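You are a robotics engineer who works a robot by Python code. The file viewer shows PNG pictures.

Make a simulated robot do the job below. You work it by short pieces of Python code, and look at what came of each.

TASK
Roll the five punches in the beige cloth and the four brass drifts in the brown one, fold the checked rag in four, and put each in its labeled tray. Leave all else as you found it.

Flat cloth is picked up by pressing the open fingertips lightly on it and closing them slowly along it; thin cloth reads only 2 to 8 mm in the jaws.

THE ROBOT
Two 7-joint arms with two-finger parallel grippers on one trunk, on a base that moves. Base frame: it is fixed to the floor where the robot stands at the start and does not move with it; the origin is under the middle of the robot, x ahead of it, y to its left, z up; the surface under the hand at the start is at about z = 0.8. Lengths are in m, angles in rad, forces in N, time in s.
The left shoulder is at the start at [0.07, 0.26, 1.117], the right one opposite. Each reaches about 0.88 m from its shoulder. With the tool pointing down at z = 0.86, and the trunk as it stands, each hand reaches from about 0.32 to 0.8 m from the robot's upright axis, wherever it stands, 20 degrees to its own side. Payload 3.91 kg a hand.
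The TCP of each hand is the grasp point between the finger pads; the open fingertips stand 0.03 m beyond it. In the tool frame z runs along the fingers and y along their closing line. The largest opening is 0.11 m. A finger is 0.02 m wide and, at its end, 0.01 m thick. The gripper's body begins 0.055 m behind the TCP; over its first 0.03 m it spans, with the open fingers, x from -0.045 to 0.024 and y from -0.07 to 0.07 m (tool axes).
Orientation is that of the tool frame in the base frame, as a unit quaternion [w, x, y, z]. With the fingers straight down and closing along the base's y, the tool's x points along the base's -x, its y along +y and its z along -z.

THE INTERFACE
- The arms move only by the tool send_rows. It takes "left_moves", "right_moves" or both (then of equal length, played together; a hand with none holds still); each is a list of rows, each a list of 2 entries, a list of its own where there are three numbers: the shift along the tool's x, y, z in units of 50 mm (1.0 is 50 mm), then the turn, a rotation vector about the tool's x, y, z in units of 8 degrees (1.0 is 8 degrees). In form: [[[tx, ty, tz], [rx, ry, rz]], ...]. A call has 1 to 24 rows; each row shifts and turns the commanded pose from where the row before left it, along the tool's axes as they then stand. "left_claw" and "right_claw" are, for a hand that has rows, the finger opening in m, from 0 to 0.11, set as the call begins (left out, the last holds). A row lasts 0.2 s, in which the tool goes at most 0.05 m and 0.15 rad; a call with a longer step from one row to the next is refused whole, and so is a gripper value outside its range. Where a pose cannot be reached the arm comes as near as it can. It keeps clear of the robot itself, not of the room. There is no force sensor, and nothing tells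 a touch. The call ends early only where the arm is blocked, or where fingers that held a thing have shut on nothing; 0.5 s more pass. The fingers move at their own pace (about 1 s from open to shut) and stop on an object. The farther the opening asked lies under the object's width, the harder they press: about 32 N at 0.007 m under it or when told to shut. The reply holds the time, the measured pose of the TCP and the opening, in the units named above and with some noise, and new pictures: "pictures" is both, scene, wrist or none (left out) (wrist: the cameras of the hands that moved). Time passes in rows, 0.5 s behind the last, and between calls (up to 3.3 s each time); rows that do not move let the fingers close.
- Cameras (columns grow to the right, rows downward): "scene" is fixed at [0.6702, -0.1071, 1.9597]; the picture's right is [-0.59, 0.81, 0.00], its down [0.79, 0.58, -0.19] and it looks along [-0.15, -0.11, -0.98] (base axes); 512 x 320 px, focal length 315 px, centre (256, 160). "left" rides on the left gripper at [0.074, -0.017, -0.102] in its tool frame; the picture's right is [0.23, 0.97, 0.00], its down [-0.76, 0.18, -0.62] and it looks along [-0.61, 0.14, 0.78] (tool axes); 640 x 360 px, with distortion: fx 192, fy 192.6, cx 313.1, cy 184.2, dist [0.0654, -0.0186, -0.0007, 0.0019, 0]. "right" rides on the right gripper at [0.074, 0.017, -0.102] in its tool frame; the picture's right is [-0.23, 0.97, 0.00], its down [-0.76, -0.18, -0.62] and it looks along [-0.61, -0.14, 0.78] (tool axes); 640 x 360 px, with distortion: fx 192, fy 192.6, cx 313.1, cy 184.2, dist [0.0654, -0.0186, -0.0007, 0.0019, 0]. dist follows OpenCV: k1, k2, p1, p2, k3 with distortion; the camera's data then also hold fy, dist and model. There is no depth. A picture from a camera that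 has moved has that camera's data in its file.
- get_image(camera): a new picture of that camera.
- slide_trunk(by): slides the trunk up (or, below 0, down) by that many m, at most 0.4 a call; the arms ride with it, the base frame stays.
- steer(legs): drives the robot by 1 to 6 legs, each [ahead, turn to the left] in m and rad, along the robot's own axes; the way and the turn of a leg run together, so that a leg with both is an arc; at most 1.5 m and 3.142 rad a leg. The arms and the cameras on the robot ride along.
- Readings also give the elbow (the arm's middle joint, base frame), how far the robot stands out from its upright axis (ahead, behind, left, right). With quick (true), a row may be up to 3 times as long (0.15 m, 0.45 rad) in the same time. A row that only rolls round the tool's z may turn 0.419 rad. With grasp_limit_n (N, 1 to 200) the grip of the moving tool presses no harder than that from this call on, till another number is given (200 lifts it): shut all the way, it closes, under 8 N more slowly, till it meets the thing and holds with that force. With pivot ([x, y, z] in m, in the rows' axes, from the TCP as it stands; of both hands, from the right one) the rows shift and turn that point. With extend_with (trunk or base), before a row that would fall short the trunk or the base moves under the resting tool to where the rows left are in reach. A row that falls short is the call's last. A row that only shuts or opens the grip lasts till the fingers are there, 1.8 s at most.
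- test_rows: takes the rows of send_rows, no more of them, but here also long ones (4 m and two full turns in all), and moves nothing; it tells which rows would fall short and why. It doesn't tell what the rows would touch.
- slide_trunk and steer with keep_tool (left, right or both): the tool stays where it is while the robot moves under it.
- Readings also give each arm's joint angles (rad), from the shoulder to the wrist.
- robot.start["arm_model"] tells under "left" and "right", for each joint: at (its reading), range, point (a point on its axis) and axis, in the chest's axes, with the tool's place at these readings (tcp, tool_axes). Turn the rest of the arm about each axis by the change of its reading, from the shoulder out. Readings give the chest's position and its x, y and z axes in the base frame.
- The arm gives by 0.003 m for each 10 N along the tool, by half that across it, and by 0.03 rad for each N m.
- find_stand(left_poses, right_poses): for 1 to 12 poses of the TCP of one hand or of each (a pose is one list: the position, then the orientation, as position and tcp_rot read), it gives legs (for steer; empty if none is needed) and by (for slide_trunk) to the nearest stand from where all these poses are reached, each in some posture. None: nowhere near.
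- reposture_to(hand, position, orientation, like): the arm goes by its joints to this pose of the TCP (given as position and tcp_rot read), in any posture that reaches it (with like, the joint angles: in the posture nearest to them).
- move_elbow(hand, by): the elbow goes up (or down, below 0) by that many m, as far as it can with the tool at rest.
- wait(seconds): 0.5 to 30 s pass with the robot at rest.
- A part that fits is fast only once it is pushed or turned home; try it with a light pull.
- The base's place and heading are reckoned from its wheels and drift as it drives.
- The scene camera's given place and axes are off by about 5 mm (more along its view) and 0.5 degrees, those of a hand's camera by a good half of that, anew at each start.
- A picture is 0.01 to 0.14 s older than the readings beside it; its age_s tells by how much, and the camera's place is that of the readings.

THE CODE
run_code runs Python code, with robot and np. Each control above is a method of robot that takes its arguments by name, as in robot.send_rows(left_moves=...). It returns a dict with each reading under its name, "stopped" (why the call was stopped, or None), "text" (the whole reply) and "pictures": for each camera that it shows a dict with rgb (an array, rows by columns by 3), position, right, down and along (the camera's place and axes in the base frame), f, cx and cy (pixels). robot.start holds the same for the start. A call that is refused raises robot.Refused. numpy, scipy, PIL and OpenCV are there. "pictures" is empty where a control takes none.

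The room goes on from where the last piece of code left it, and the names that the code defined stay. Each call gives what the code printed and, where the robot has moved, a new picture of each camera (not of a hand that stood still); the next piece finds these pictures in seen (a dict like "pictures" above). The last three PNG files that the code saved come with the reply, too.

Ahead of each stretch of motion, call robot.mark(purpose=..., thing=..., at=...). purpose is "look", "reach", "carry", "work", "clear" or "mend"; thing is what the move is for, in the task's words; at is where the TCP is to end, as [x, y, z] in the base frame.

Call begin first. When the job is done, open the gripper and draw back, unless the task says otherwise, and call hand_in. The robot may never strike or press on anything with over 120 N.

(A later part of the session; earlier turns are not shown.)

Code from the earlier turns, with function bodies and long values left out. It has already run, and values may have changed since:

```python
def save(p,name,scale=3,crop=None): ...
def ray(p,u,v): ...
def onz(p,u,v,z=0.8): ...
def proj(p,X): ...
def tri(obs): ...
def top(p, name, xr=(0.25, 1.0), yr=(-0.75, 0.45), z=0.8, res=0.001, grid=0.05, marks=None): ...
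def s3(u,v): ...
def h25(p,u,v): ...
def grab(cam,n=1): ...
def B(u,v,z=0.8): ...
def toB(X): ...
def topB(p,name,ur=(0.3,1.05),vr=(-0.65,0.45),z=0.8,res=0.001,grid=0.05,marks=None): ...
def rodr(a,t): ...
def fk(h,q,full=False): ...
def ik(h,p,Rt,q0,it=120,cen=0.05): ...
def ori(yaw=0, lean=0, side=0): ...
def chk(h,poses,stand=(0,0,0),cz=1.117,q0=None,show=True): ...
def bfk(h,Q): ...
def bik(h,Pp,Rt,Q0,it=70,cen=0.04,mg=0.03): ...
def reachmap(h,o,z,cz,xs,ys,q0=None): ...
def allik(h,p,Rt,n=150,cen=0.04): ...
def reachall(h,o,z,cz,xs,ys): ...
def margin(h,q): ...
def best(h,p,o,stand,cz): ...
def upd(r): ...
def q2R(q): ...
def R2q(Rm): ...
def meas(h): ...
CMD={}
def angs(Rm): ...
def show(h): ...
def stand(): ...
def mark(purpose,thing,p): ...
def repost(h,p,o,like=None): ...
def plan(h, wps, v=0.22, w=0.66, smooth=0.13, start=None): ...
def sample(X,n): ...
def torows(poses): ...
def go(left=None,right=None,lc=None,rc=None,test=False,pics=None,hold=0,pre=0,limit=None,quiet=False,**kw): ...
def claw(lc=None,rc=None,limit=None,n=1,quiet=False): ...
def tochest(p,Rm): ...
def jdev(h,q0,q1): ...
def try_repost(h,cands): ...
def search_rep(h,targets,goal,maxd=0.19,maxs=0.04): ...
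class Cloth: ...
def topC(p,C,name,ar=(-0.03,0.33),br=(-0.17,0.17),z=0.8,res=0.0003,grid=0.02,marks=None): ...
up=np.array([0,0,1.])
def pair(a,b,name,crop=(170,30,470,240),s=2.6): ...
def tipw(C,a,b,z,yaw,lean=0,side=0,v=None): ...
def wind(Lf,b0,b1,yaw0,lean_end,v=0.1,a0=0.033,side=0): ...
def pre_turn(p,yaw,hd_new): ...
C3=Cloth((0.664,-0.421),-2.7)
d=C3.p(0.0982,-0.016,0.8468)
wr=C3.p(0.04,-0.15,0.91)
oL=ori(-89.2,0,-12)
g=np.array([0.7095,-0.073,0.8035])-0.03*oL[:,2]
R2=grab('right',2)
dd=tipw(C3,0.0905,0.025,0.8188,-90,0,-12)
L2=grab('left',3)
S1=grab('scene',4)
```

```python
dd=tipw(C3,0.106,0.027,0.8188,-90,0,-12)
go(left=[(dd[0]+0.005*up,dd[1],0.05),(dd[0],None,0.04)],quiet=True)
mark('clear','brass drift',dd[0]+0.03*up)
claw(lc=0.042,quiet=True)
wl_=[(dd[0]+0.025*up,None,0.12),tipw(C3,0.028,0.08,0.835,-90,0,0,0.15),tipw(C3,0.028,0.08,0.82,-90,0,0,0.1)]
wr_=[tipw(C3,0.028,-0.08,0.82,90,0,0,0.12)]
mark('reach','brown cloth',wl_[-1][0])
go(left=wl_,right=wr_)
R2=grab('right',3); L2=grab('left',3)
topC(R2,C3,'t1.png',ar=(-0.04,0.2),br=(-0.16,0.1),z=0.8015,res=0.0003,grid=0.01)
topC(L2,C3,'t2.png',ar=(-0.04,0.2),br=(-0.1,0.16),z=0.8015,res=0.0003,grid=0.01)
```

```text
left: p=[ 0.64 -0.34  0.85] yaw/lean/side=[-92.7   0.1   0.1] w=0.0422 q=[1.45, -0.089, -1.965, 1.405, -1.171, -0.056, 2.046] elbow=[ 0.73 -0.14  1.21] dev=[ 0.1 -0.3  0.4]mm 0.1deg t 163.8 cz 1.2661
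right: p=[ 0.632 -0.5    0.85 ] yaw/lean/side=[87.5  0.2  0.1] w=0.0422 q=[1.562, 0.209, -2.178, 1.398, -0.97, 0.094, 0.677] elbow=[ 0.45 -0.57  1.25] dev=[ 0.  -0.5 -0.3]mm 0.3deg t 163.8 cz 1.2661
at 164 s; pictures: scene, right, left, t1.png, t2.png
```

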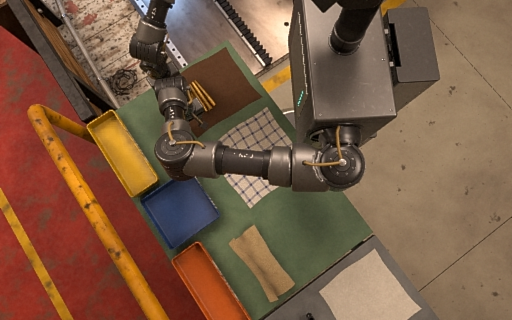

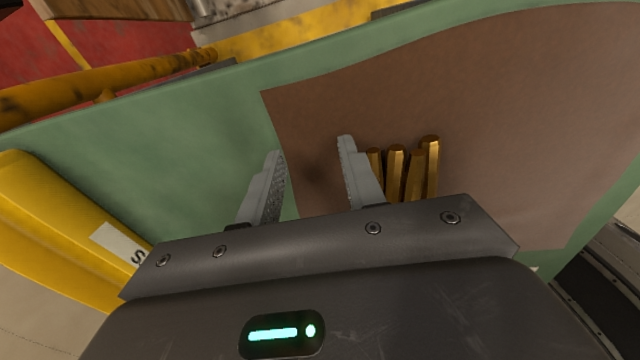

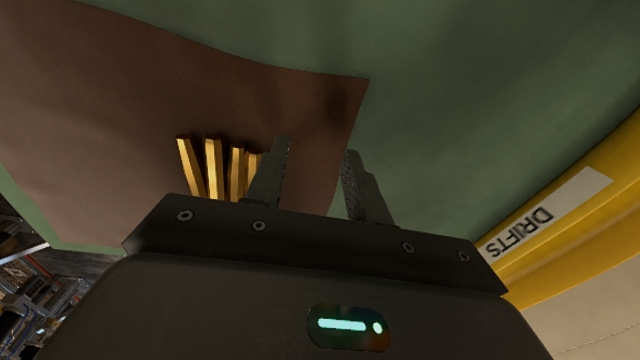

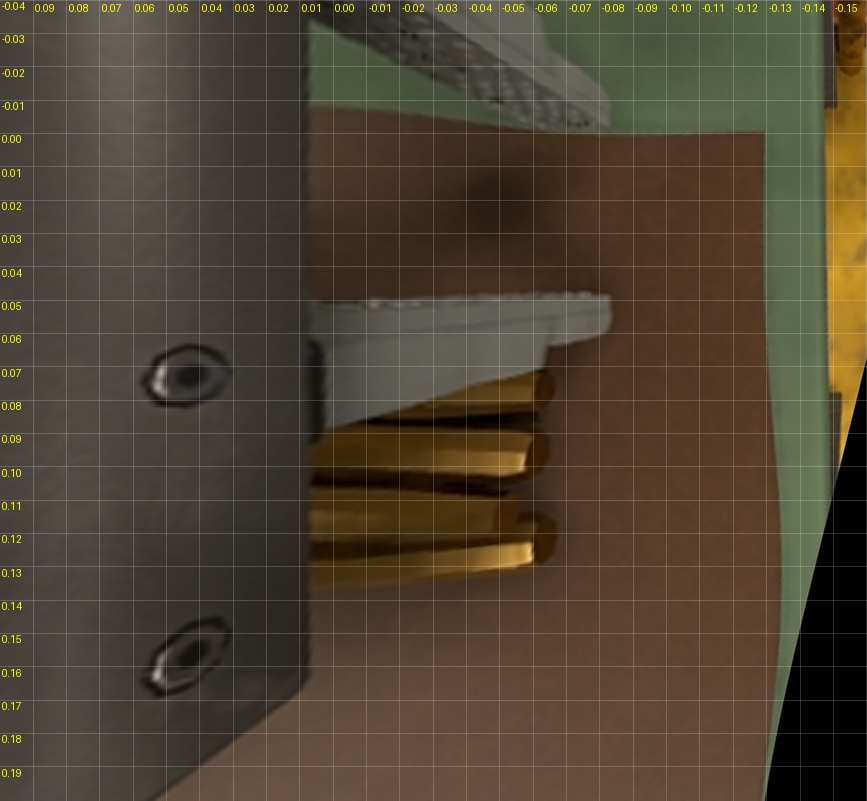

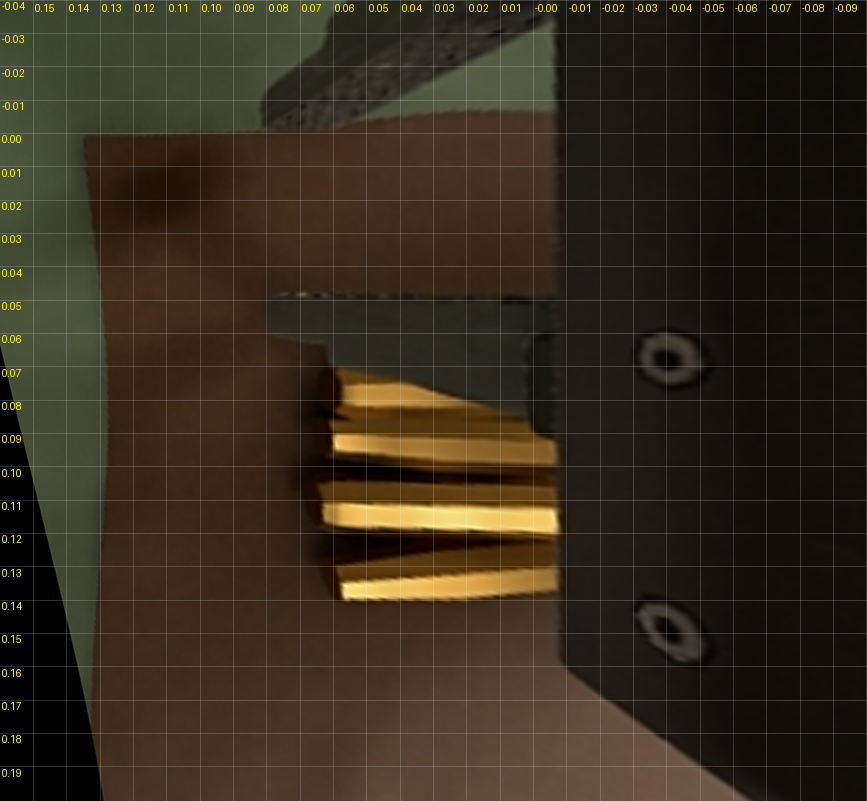

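```python
go(left=[tipw(C3,0.028,0.081,0.808,-90,0,0,0.06),tipw(C3,0.028,0.081,0.7985,-90,0,0,0.03)],right=[tipw(C3,0.028,-0.08,0.808,90,0,0,0.06),tipw(C3,0.028,-0.08,0.7985,90,0,0,0.03)],smooth=0.08)
mark('work','brown cloth',CMD['left'][0])
claw(lc=0.0,rc=0.0,limit=7)
R2=grab('right',2); L2=grab('left',2); pair(L2,R2,'p.png')
topC(R2,C3,'t1.png',ar=(-0.04,0.2),br=(-0.16,0.1),z=0.809,res=0.0003,grid=0.01)
topC(L2,C3,'t2.png',ar=(-0.04,0.2),br=(-0.1,0.16),z=0.809,res=0.0003,grid=0.01)
```

```text
left: p=[ 0.64  -0.339  0.831] yaw/lean/side=[-92.7  -0.2  -0.1] w=0.0422 q=[1.412, -0.096, -1.986, 1.365, -1.147, -0.079, 2.018] elbow=[ 0.72 -0.14  1.2 ] dev=[-0.1 -0.4  2.9]mm 0.2deg t 165.1 cz 1.2669
right: p=[ 0.632 -0.5    0.831] yaw/lean/side=[87.5 -0.1  0.1] w=0.0422 q=[1.534, 0.192, -2.217, 1.361, -0.922, 0.093, 0.672] elbow=[ 0.45 -0.57  1.24] dev=[-0.2 -0.4  2.8]mm 0.2deg t 165.1 cz 1.2669
left: p=[ 0.638 -0.34   0.832] yaw/lean/side=[-92.5   0.1  -0.1] w=0.0053 q=[1.41, -0.098, -1.983, 1.36, -1.15, -0.075, 2.016] elbow=[ 0.72 -0.14  1.2 ] dev=[-1.6 -0.9  3. ]mm 0.2deg t 168.8 cz 1.2667
right: p=[ 0.631 -0.5    0.831] yaw/lean/side=[87.5 -0.1  0.1] w=0.0027 q=[1.534, 0.195, -2.215, 1.367, -0.922, 0.089, 0.674] elbow=[ 0.45 -0.57  1.24] dev=[-1.6  0.   2.8]mm 0.2deg t 168.8 cz 1.2667
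at 169 s; pictures: scene, right, left, p.png, t1.png, t2.png
```

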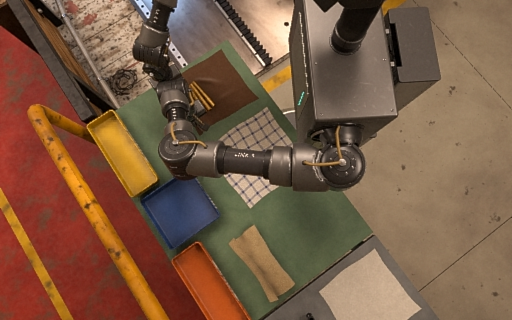

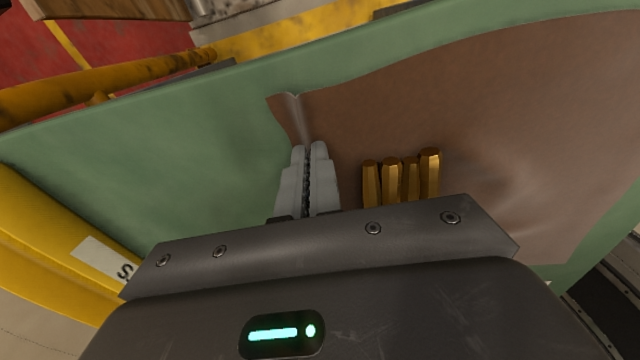

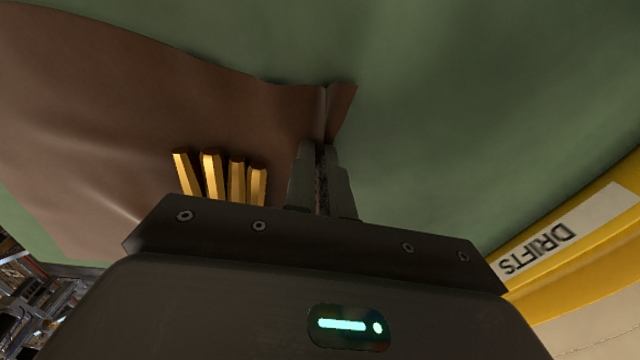

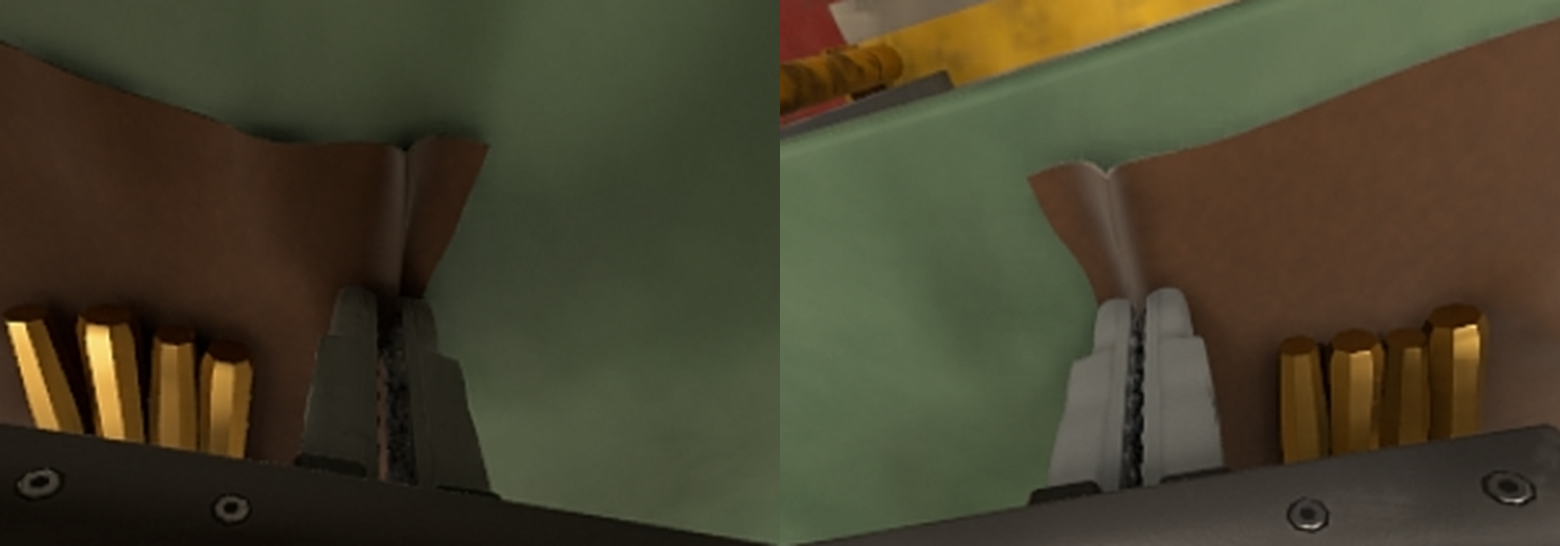

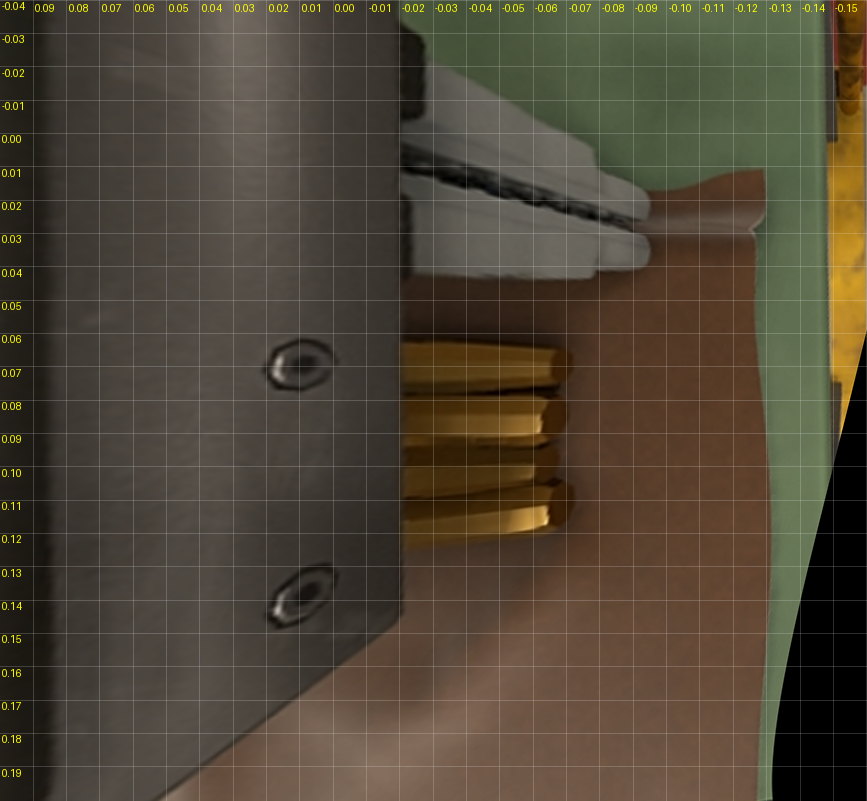

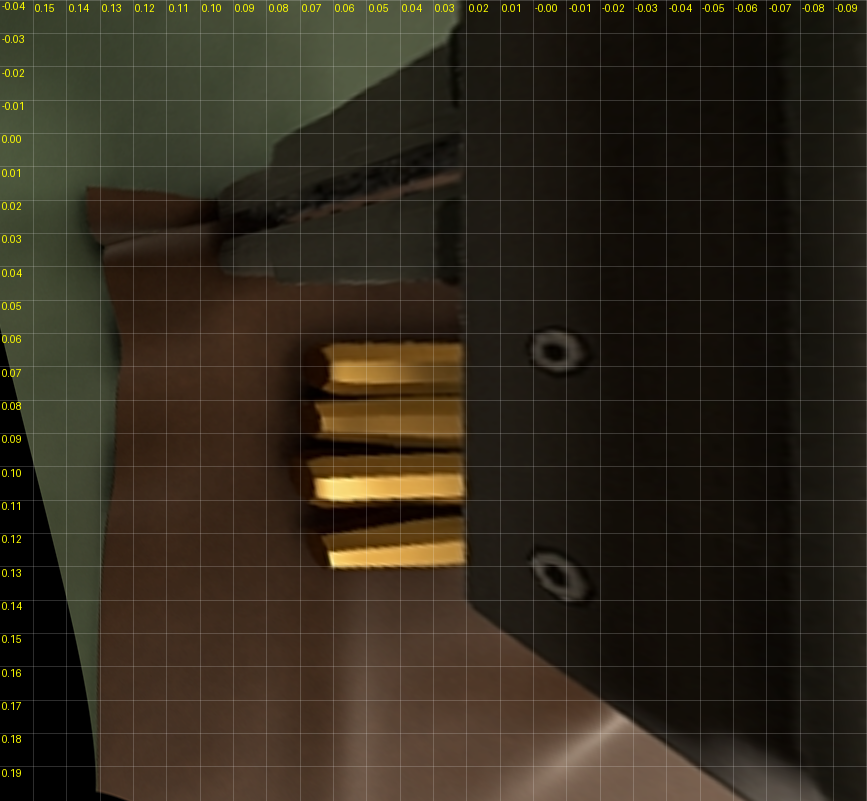

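```python
arc=[(0.033,0.817,0),(0.047,0.831,-2),(0.068,0.836,-5),(0.10,0.833,-10),(0.13,0.829,-16),(0.150,0.822,-22)]
wl_=[tipw(C3,a,0.081,z,-90,l*0.6,l*0.6,0.06) for a,z,l in arc]; wr_=[tipw(C3,a,-0.08,z,90,l*1.1,-l*0.25,0.06) for a,z,l in arc]
go(left=wl_+[tipw(C3,0.185,0.083,0.815,-90,-5,-16)],right=wr_+[tipw(C3,0.185,-0.08,0.815,90,-16,5)],test=True)
```

```text
test 16 rows: every row is in reach
at 169 s; pictures: scene
```

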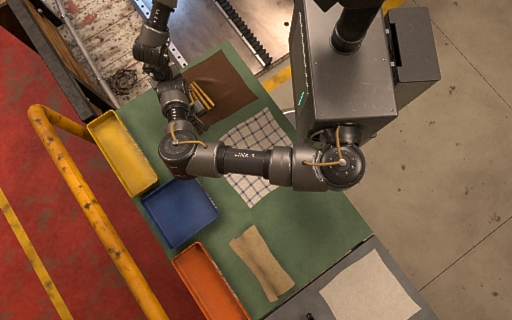

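```python
mark('work','brown cloth',wl_[-1][0])
go(left=wl_,right=wr_,lc=0.0,rc=0.0,limit=25,pre=1)
R2=grab('right',2); L2=grab('left',2); pair(L2,R2,'p.png')
S1=grab('scene',4); topC(S1,C3,'t0.png',ar=(-0.0,0.35),br=(-0.17,0.19),z=0.808,res=0.0004)
```

```text
left: p=[ 0.511 -0.328  0.851] yaw/lean/side=[-92.8 -12.5 -13.8] w=0.0023 q=[1.388, -0.311, -2.014, 1.78, -1.328, -0.557, 2.69] elbow=[ 0.66 -0.2   1.19] dev=[-0.2 -1.4  0.4]mm 0.2deg t 172.4 cz 1.2667
right: p=[ 0.497 -0.496  0.849] yaw/lean/side=[ 87.2 -24.7   4.4] w=0.0023 q=[1.426, 0.796, -2.135, 2.1, -0.557, -0.564, 0.476] elbow=[ 0.26 -0.68  1.21] dev=[-0.6 -0.5  0.2]mm 0.3deg t 172.4 cz 1.2667
at 172 s; pictures: scene, right, left, p.png, t0.png
```

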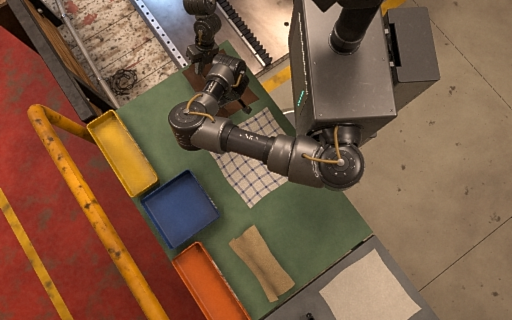

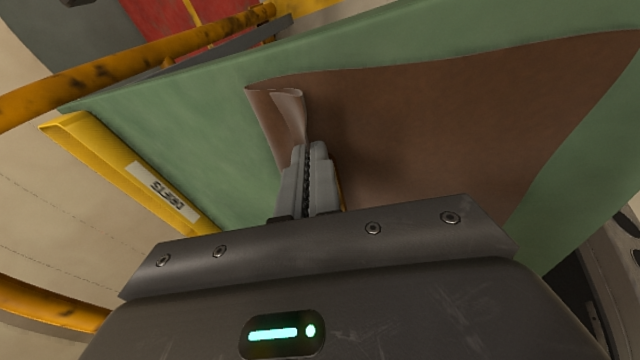

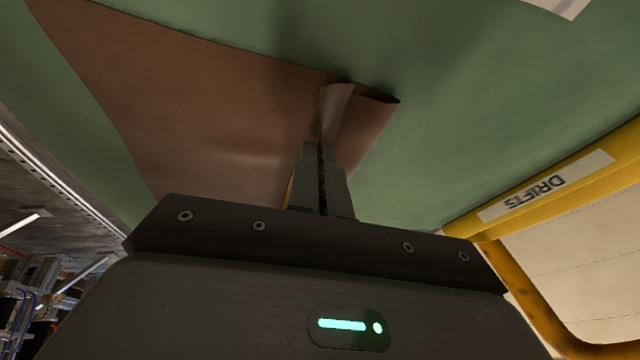

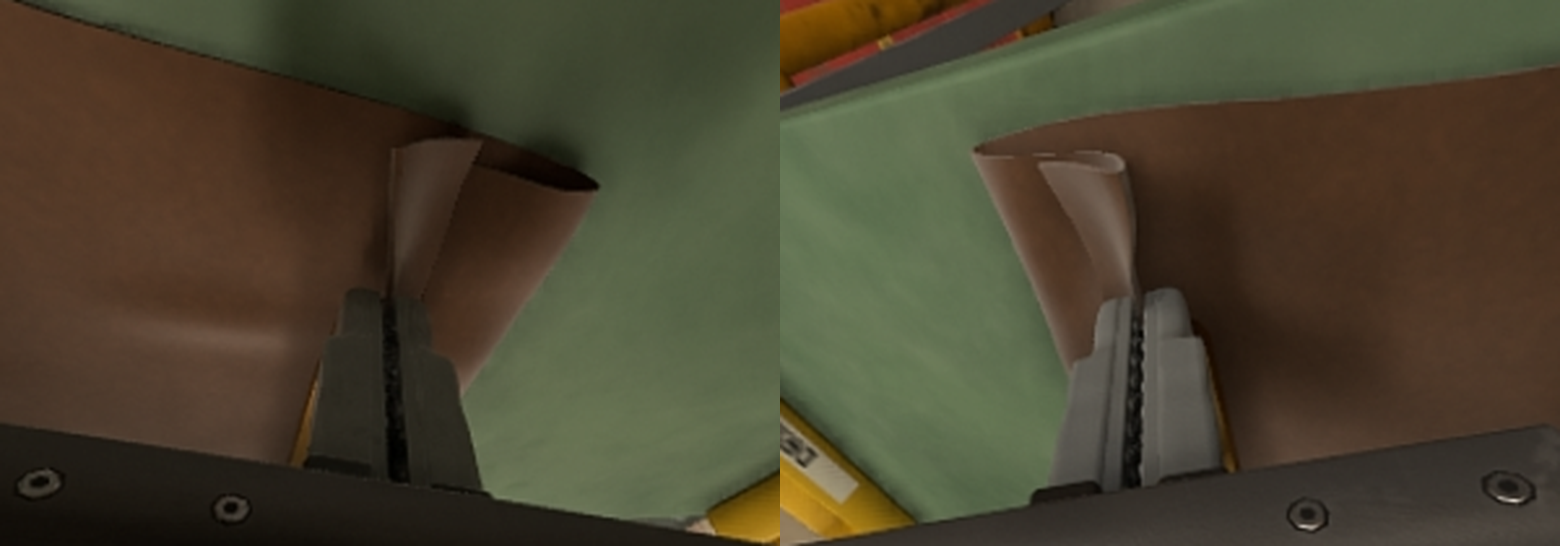

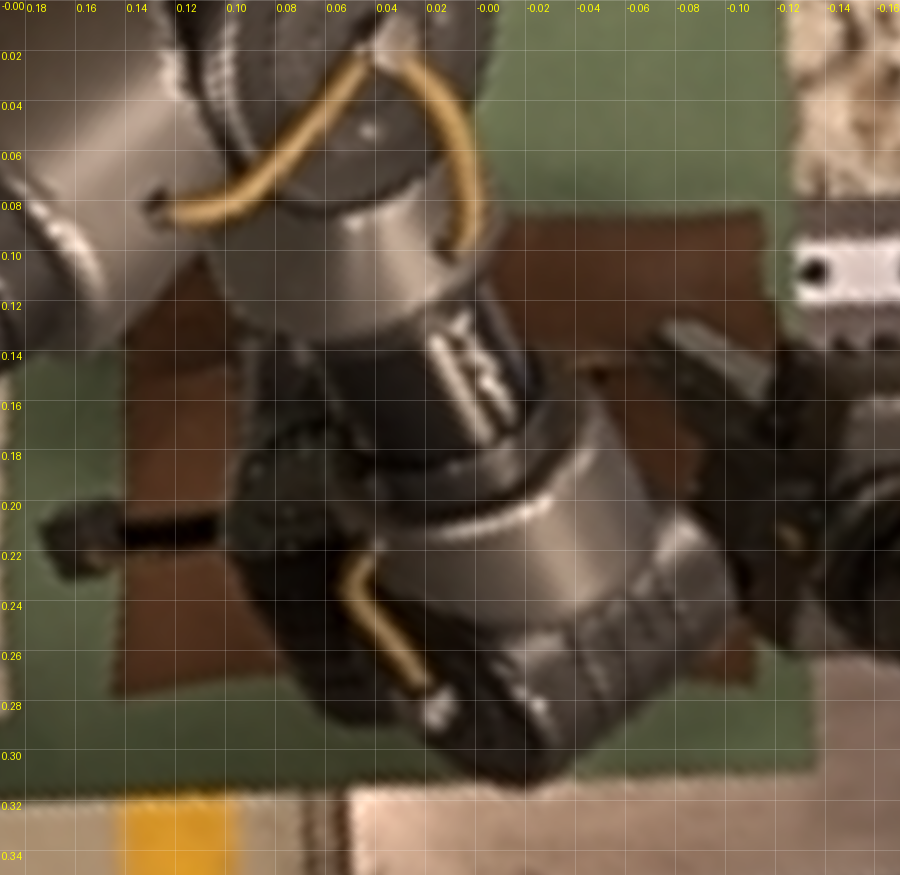

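```python
claw(lc=0.014,rc=0.014,limit=200,quiet=True)
R2=grab('right',2); L2=grab('left',2); pair(L2,R2,'p0.png')
wl_=[tipw(C3,0.162,0.083,0.816,-90,-11,-14,0.05),tipw(C3,0.178,0.084,0.810,-90,-8,-15,0.05),tipw(C3,0.196,0.085,0.810,-90,-3,-17,0.05),tipw(C3,0.19,0.11,0.85,-90,0,-19,0.1)]
wr_=[tipw(C3,0.162,-0.081,0.816,90,-21,5,0.05),tipw(C3,0.178,-0.081,0.810,90,-16,5,0.05),tipw(C3,0.196,-0.081,0.810,90,-10,5,0.05),tipw(C3,0.185,-0.07,0.85,90,-5,3,0.1)]
go(left=wl_,right=wr_,test=True)
```

```text
test 9 rows: every row is in reach
at 173 s; pictures: scene, right, left, p0.png
```

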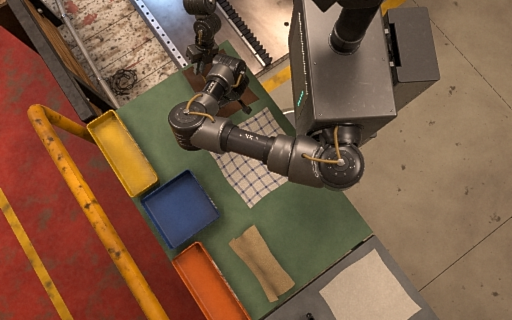

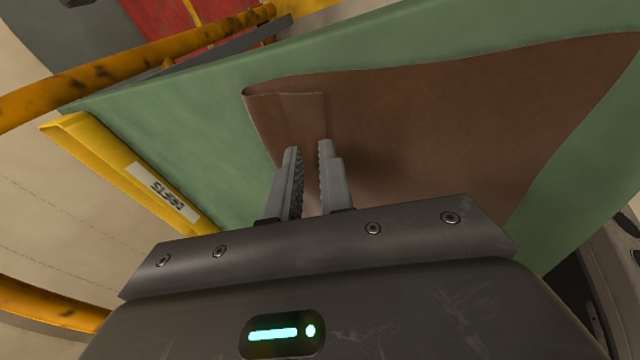

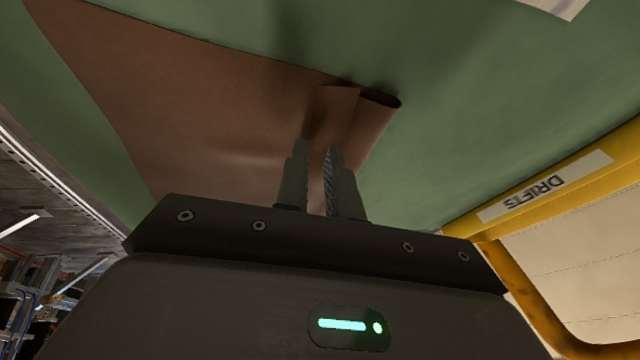

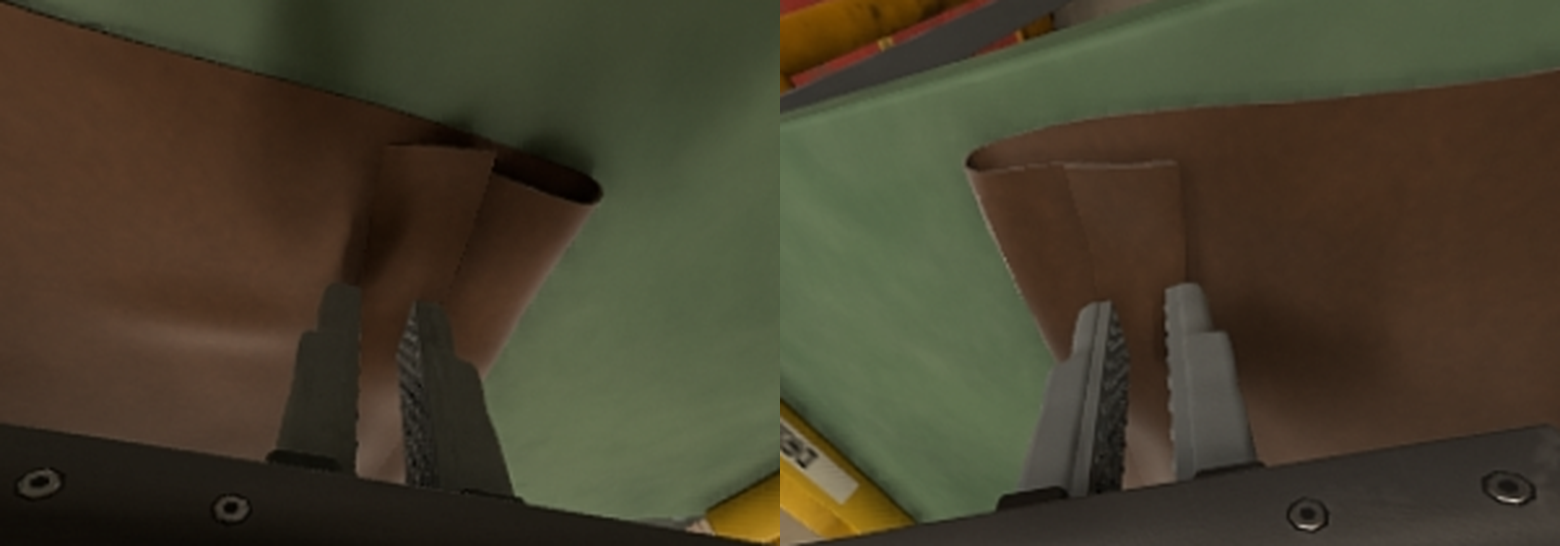

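```python
wl_=[tipw(C3,0.153,0.084,0.814,-90,-7,-14,0.04),tipw(C3,0.17,0.085,0.8085,-90,-2,-15,0.05),tipw(C3,0.198,0.085,0.8075,-90,0,-17,0.05),tipw(C3,0.19,0.11,0.85,-90,0,-19,0.1)]
wr_=[tipw(C3,0.153,-0.083,0.814,90,-12,5,0.04),tipw(C3,0.17,-0.083,0.8075,90,-3,5,0.05),tipw(C3,0.198,-0.083,0.8065,90,0,5,0.05),tipw(C3,0.185,-0.07,0.85,90,0,3,0.1)]
mark('work','brown cloth',wl_[2][0])
go(left=wl_,right=wr_,smooth=0.08)
R2=grab('right',2); L2=grab('left',2); pair(L2,R2,'p.png')
topC(R2,C3,'t1.png',ar=(0.05,0.32),br=(-0.16,0.1),z=0.805,res=0.0003,grid=0.01)
```

```text
left: p=[ 0.48  -0.293  0.878] yaw/lean/side=[-92.5   0.8 -18.9] w=0.0144 q=[1.393, -0.148, -1.941, 2.053, -1.19, -0.613, 2.665] elbow=[ 0.71 -0.16  1.19] dev=[ 0.4 -0.7  0.1]mm 0.1deg t 175.6 cz 1.2668
right: p=[ 0.475 -0.484  0.88 ] yaw/lean/side=[87.1 -0.2  2.9] w=0.0141 q=[1.62, 0.559, -2.157, 2.061, -1.005, -0.185, 0.89] elbow=[ 0.35 -0.65  1.27] dev=[-1.  -0.7  0.2]mm 0.2deg t 175.6 cz 1.2668
at 176 s; pictures: scene, right, left, p.png, t1.png
```

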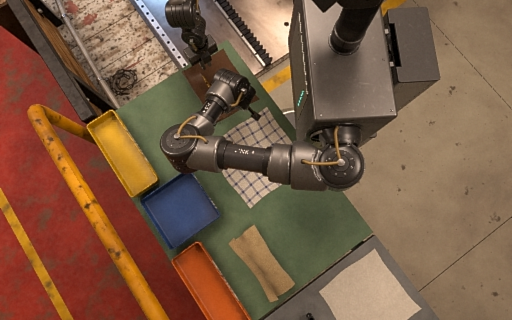

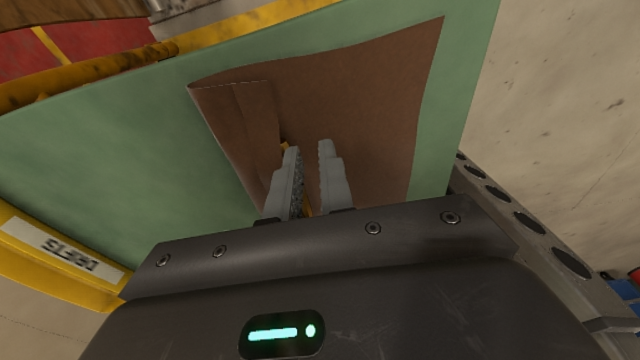

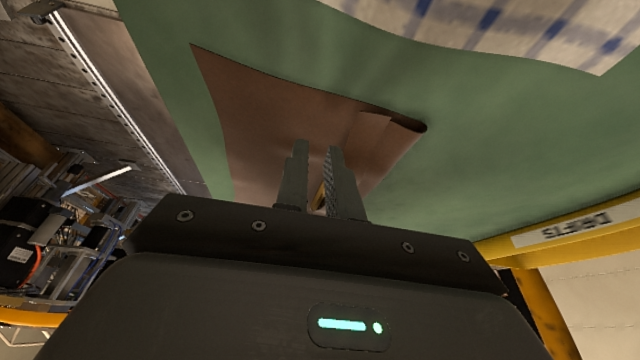

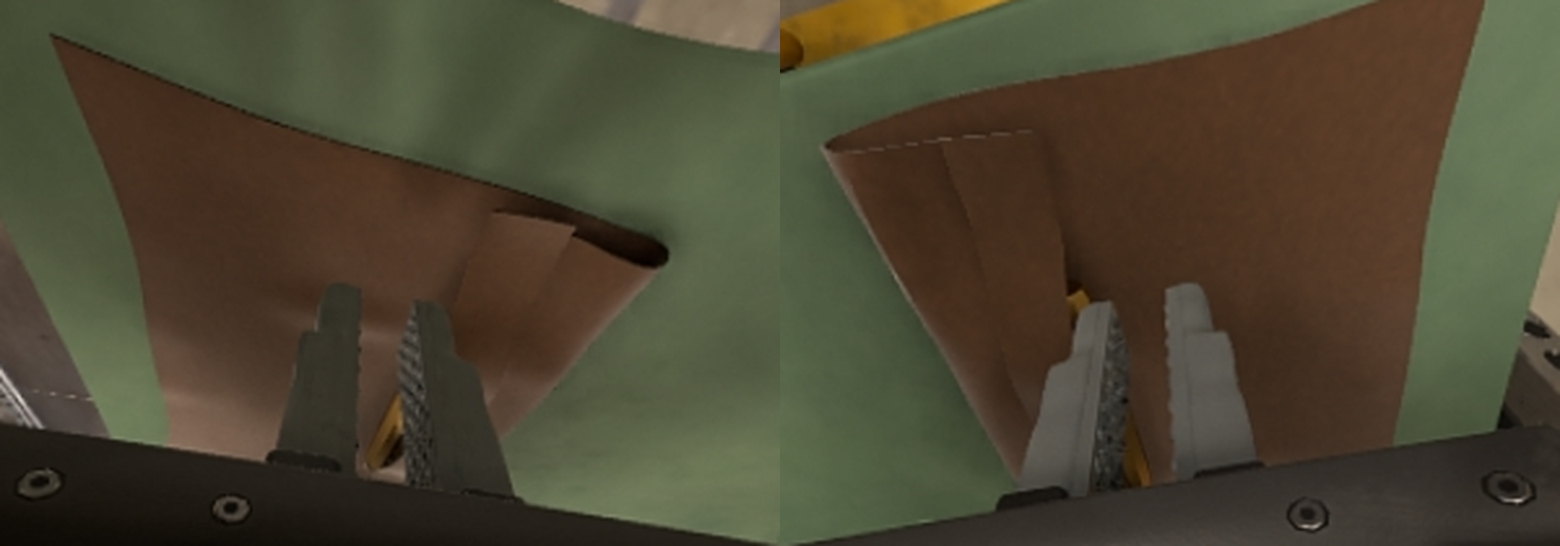

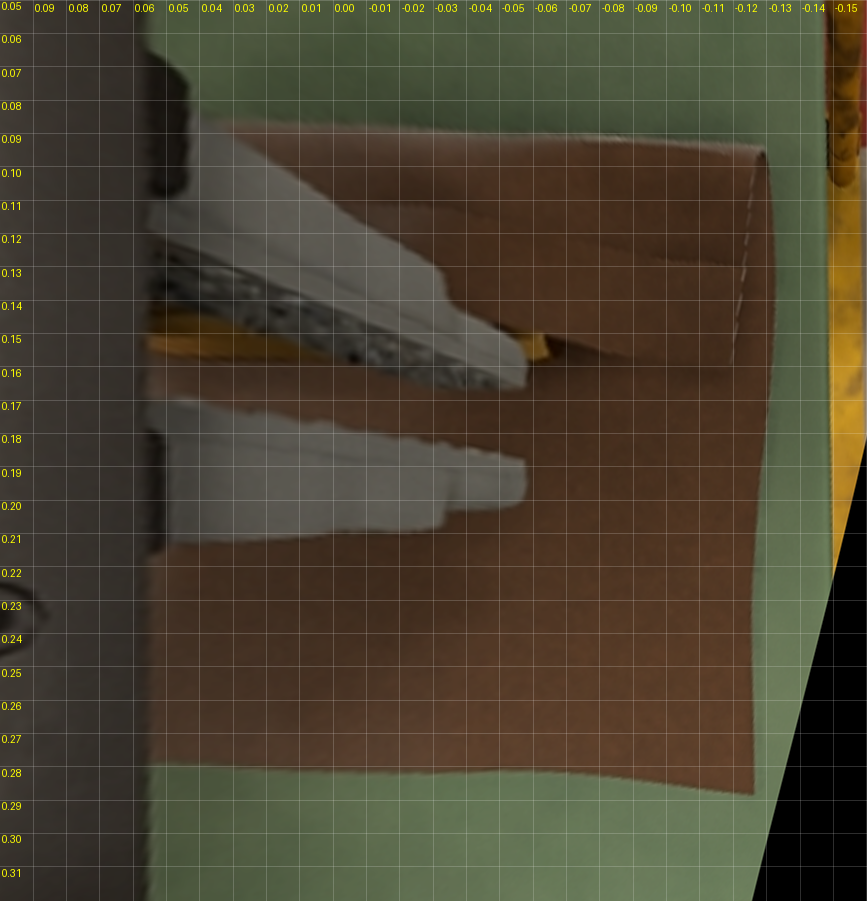

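```python
mark('reach','brown cloth',C3.p(0.076,0.0,0.847))
go(right=[tipw(C3,0.078,0.0,0.845,90,0,0,0.15),tipw(C3,0.076,0.0,0.83,90,0,0,0.08)],left=[tipw(C3,0.165,0.135,0.85,-90,0,-22,0.1)],rc=0.085,lc=0.07)
R2=grab('right',2); L2=grab('left',2); pair(L2,R2,'p.png',crop=(140,30,480,240),s=2.3)
topC(R2,C3,'t1.png',ar=(0.02,0.22),br=(-0.14,0.1),z=0.818,res=0.00025,grid=0.01)
```

```text
left: p=[ 0.506 -0.268  0.878] yaw/lean/side=[-92.4   1.1 -21.8] w=0.0699 q=[1.377, -0.023, -1.958, 2.15, -1.147, -0.705, 2.601] elbow=[ 0.74 -0.12  1.18] dev=[ 0.1 -1.1  0.6]mm 0.2deg t 177.4 cz 1.2675
right: p=[ 0.588 -0.418  0.86 ] yaw/lean/side=[87.1  0.1  0.2] w=0.0847 q=[1.557, 0.197, -2.1, 1.71, -1.044, -0.082, 0.96] elbow=[ 0.45 -0.57  1.25] dev=[-0.2 -0.5  0.2]mm 0.3deg t 177.4 cz 1.2675
at 177 s; pictures: scene, right, left, p.png, t1.png
```

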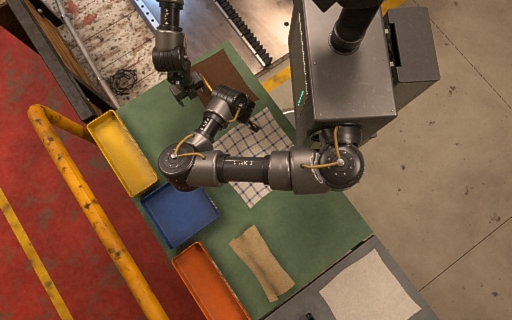

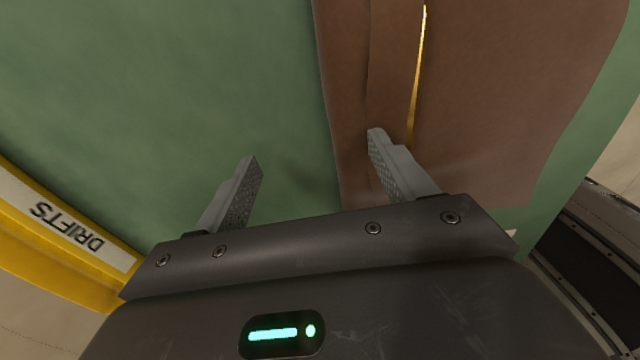

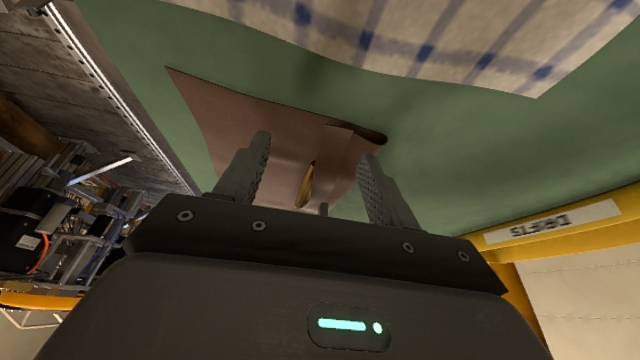

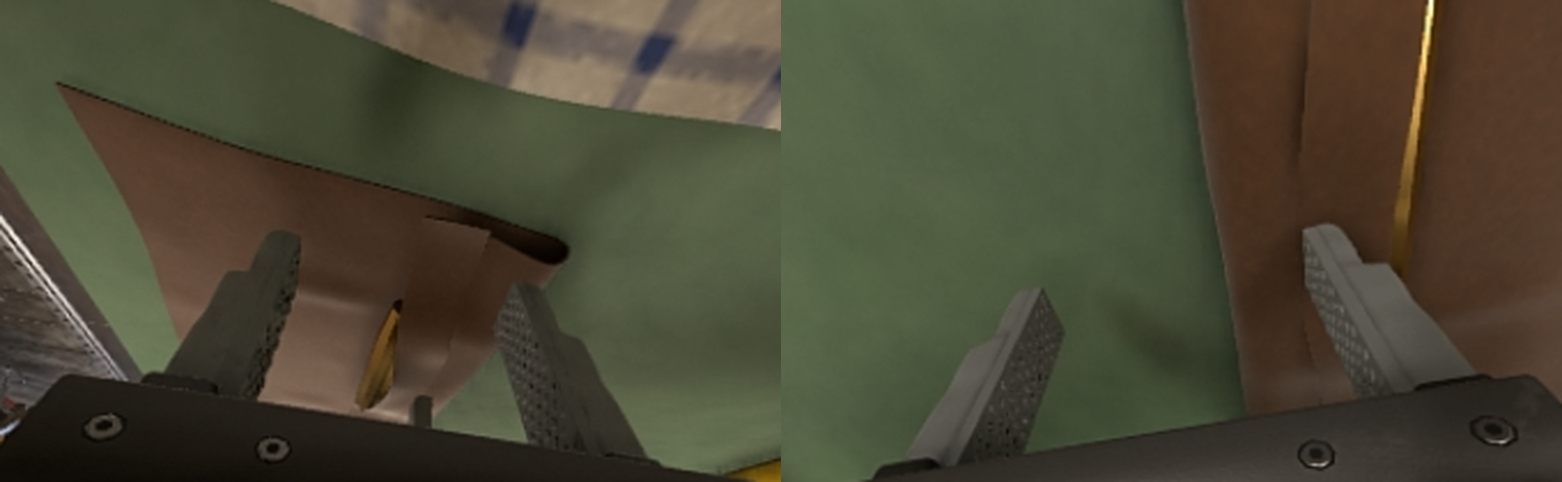

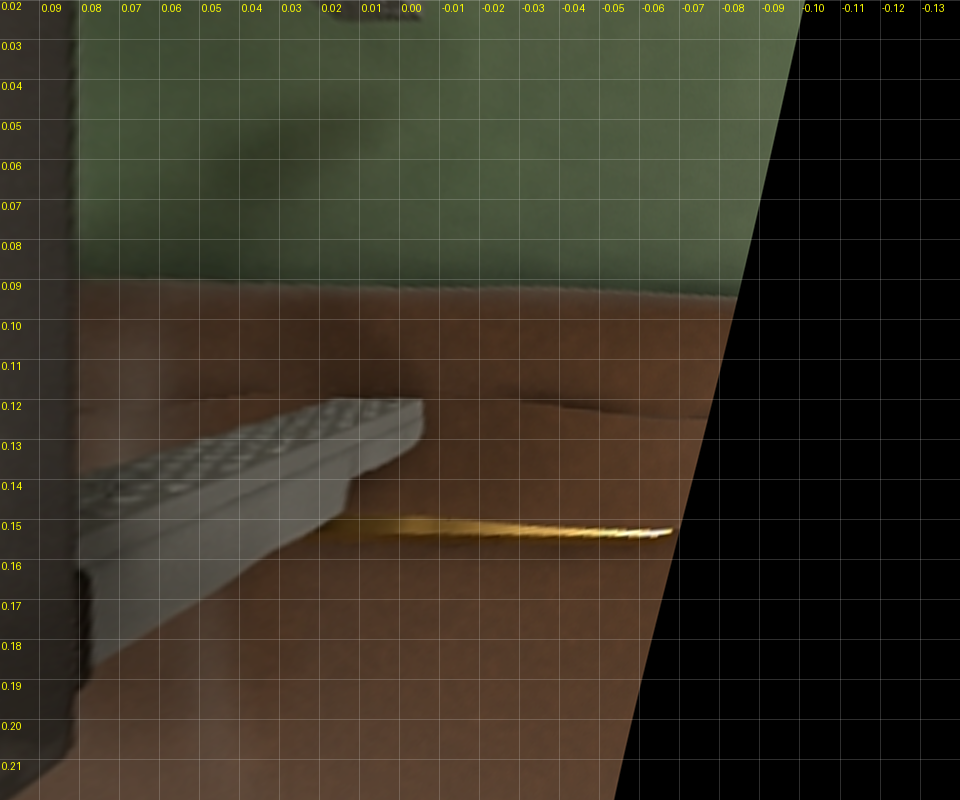

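```python
mark('work','brown cloth',C3.p(0.124,0.0,0.835))
go(right=[tipw(C3,0.0765,0.0,0.8168,90,0,0,0.04)],smooth=0.06)
go(right=[tipw(C3,0.112,0.0,0.8168,90,0,0,0.05),tipw(C3,0.123,0.0,0.8135,90,0,0,0.05),tipw(C3,0.126,0.0,0.8052,90,0,0,0.04)],smooth=0.06)
R2=grab('right',2); L2=grab('left',2); pair(L2,R2,'p.png',crop=(140,30,480,240),s=2.3)
topC(R2,C3,'t1.png',ar=(0.02,0.22),br=(-0.14,0.1),z=0.812,res=0.00025,grid=0.01)
```

```text
right: p=[ 0.588 -0.418  0.848] yaw/lean/side=[87.1  0.1  0.2] w=0.0847 q=[1.529, 0.192, -2.108, 1.686, -1.031, -0.096, 0.942] elbow=[ 0.45 -0.57  1.24] dev=[ 0.1 -0.4  0.7]mm 0.3deg t 178.3 cz 1.2676
right: p=[ 0.541 -0.415  0.846] yaw/lean/side=[87.2  1.4  0.2] w=0.084 q=[1.518, 0.257, -2.115, 1.843, -1.052, -0.171, 1.016] elbow=[ 0.44 -0.58  1.23] dev=[ 3.  -0.  10.4]mm 1.4deg t 180.0 cz 1.2678
at 180 s; pictures: scene, right, p.png, t1.png
```

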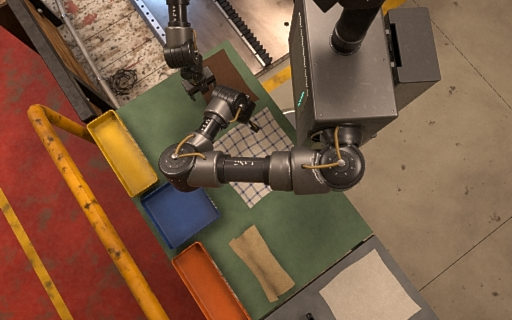

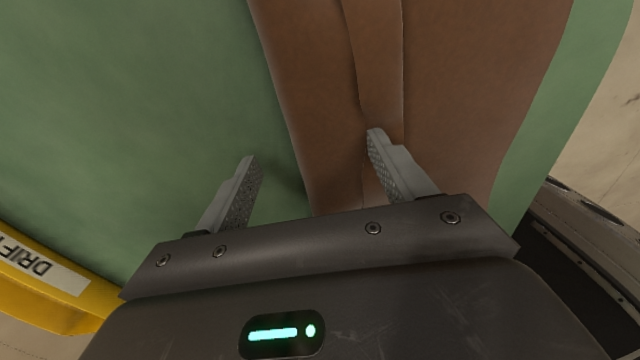

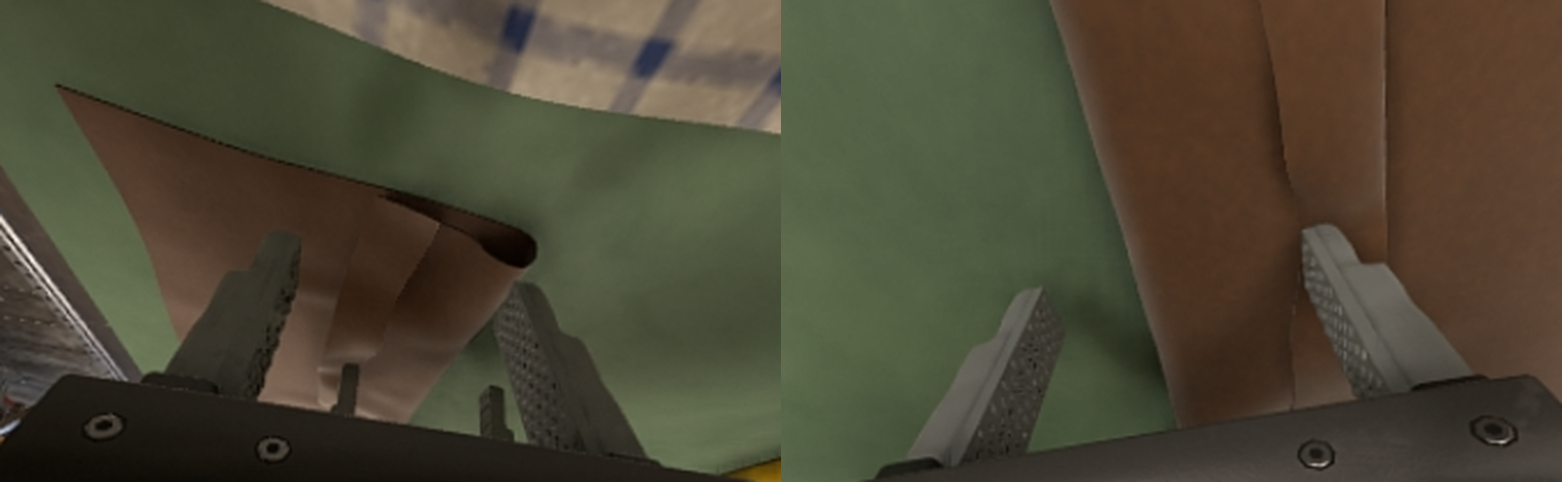

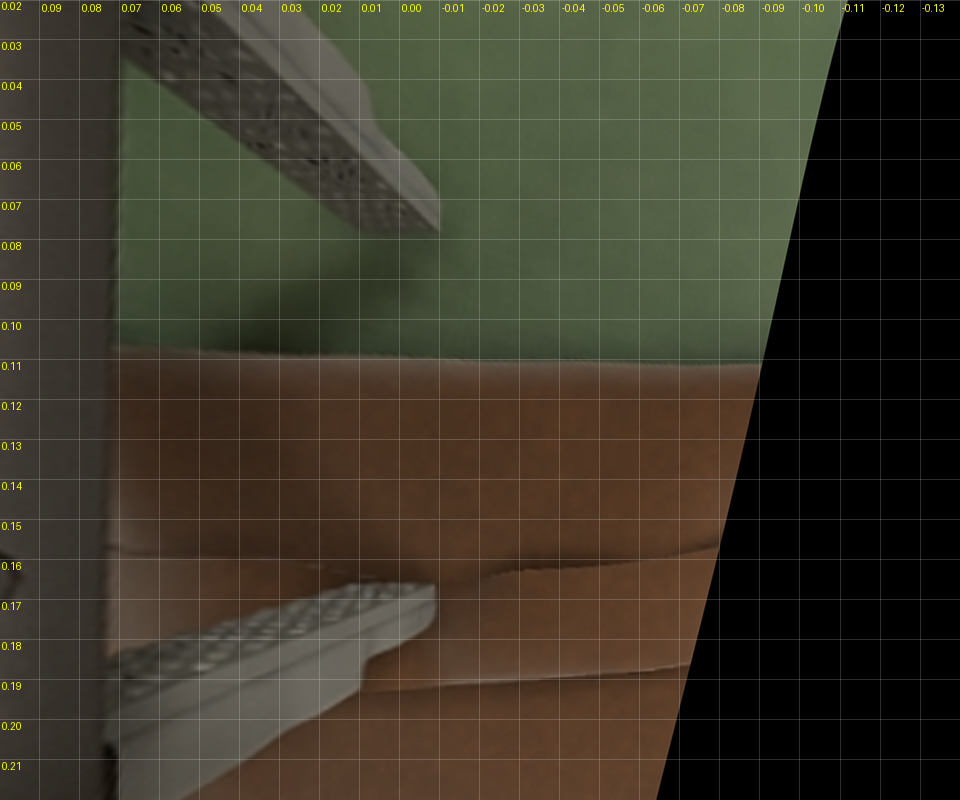

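```python
mark('mend','brown cloth',C3.p(0.142,0.0,0.836))
go(right=[tipw(C3,0.124,0.0,0.824,90,0,0,0.07),tipw(C3,0.142,0.0,0.824,90,0,0,0.06),tipw(C3,0.142,0.0,0.8055,90,0,0,0.05)],smooth=0.06)
R2=grab('right',2); L2=grab('left',2); pair(L2,R2,'p.png',crop=(140,30,480,240),s=2.3)
topC(R2,C3,'t1.png',ar=(0.04,0.24),br=(-0.14,0.1),z=0.81,res=0.00025,grid=0.01)
```

```text
right: p=[ 0.522 -0.415  0.835] yaw/lean/side=[87.1  0.1  0.2] w=0.0847 q=[1.504, 0.284, -2.142, 1.913, -1.025, -0.246, 1.044] elbow=[ 0.43 -0.59  1.23] dev=[-0.5 -0.5 -0.1]mm 0.3deg t 181.8 cz 1.2661
at 182 s; pictures: scene, right, p.png, t1.png
```

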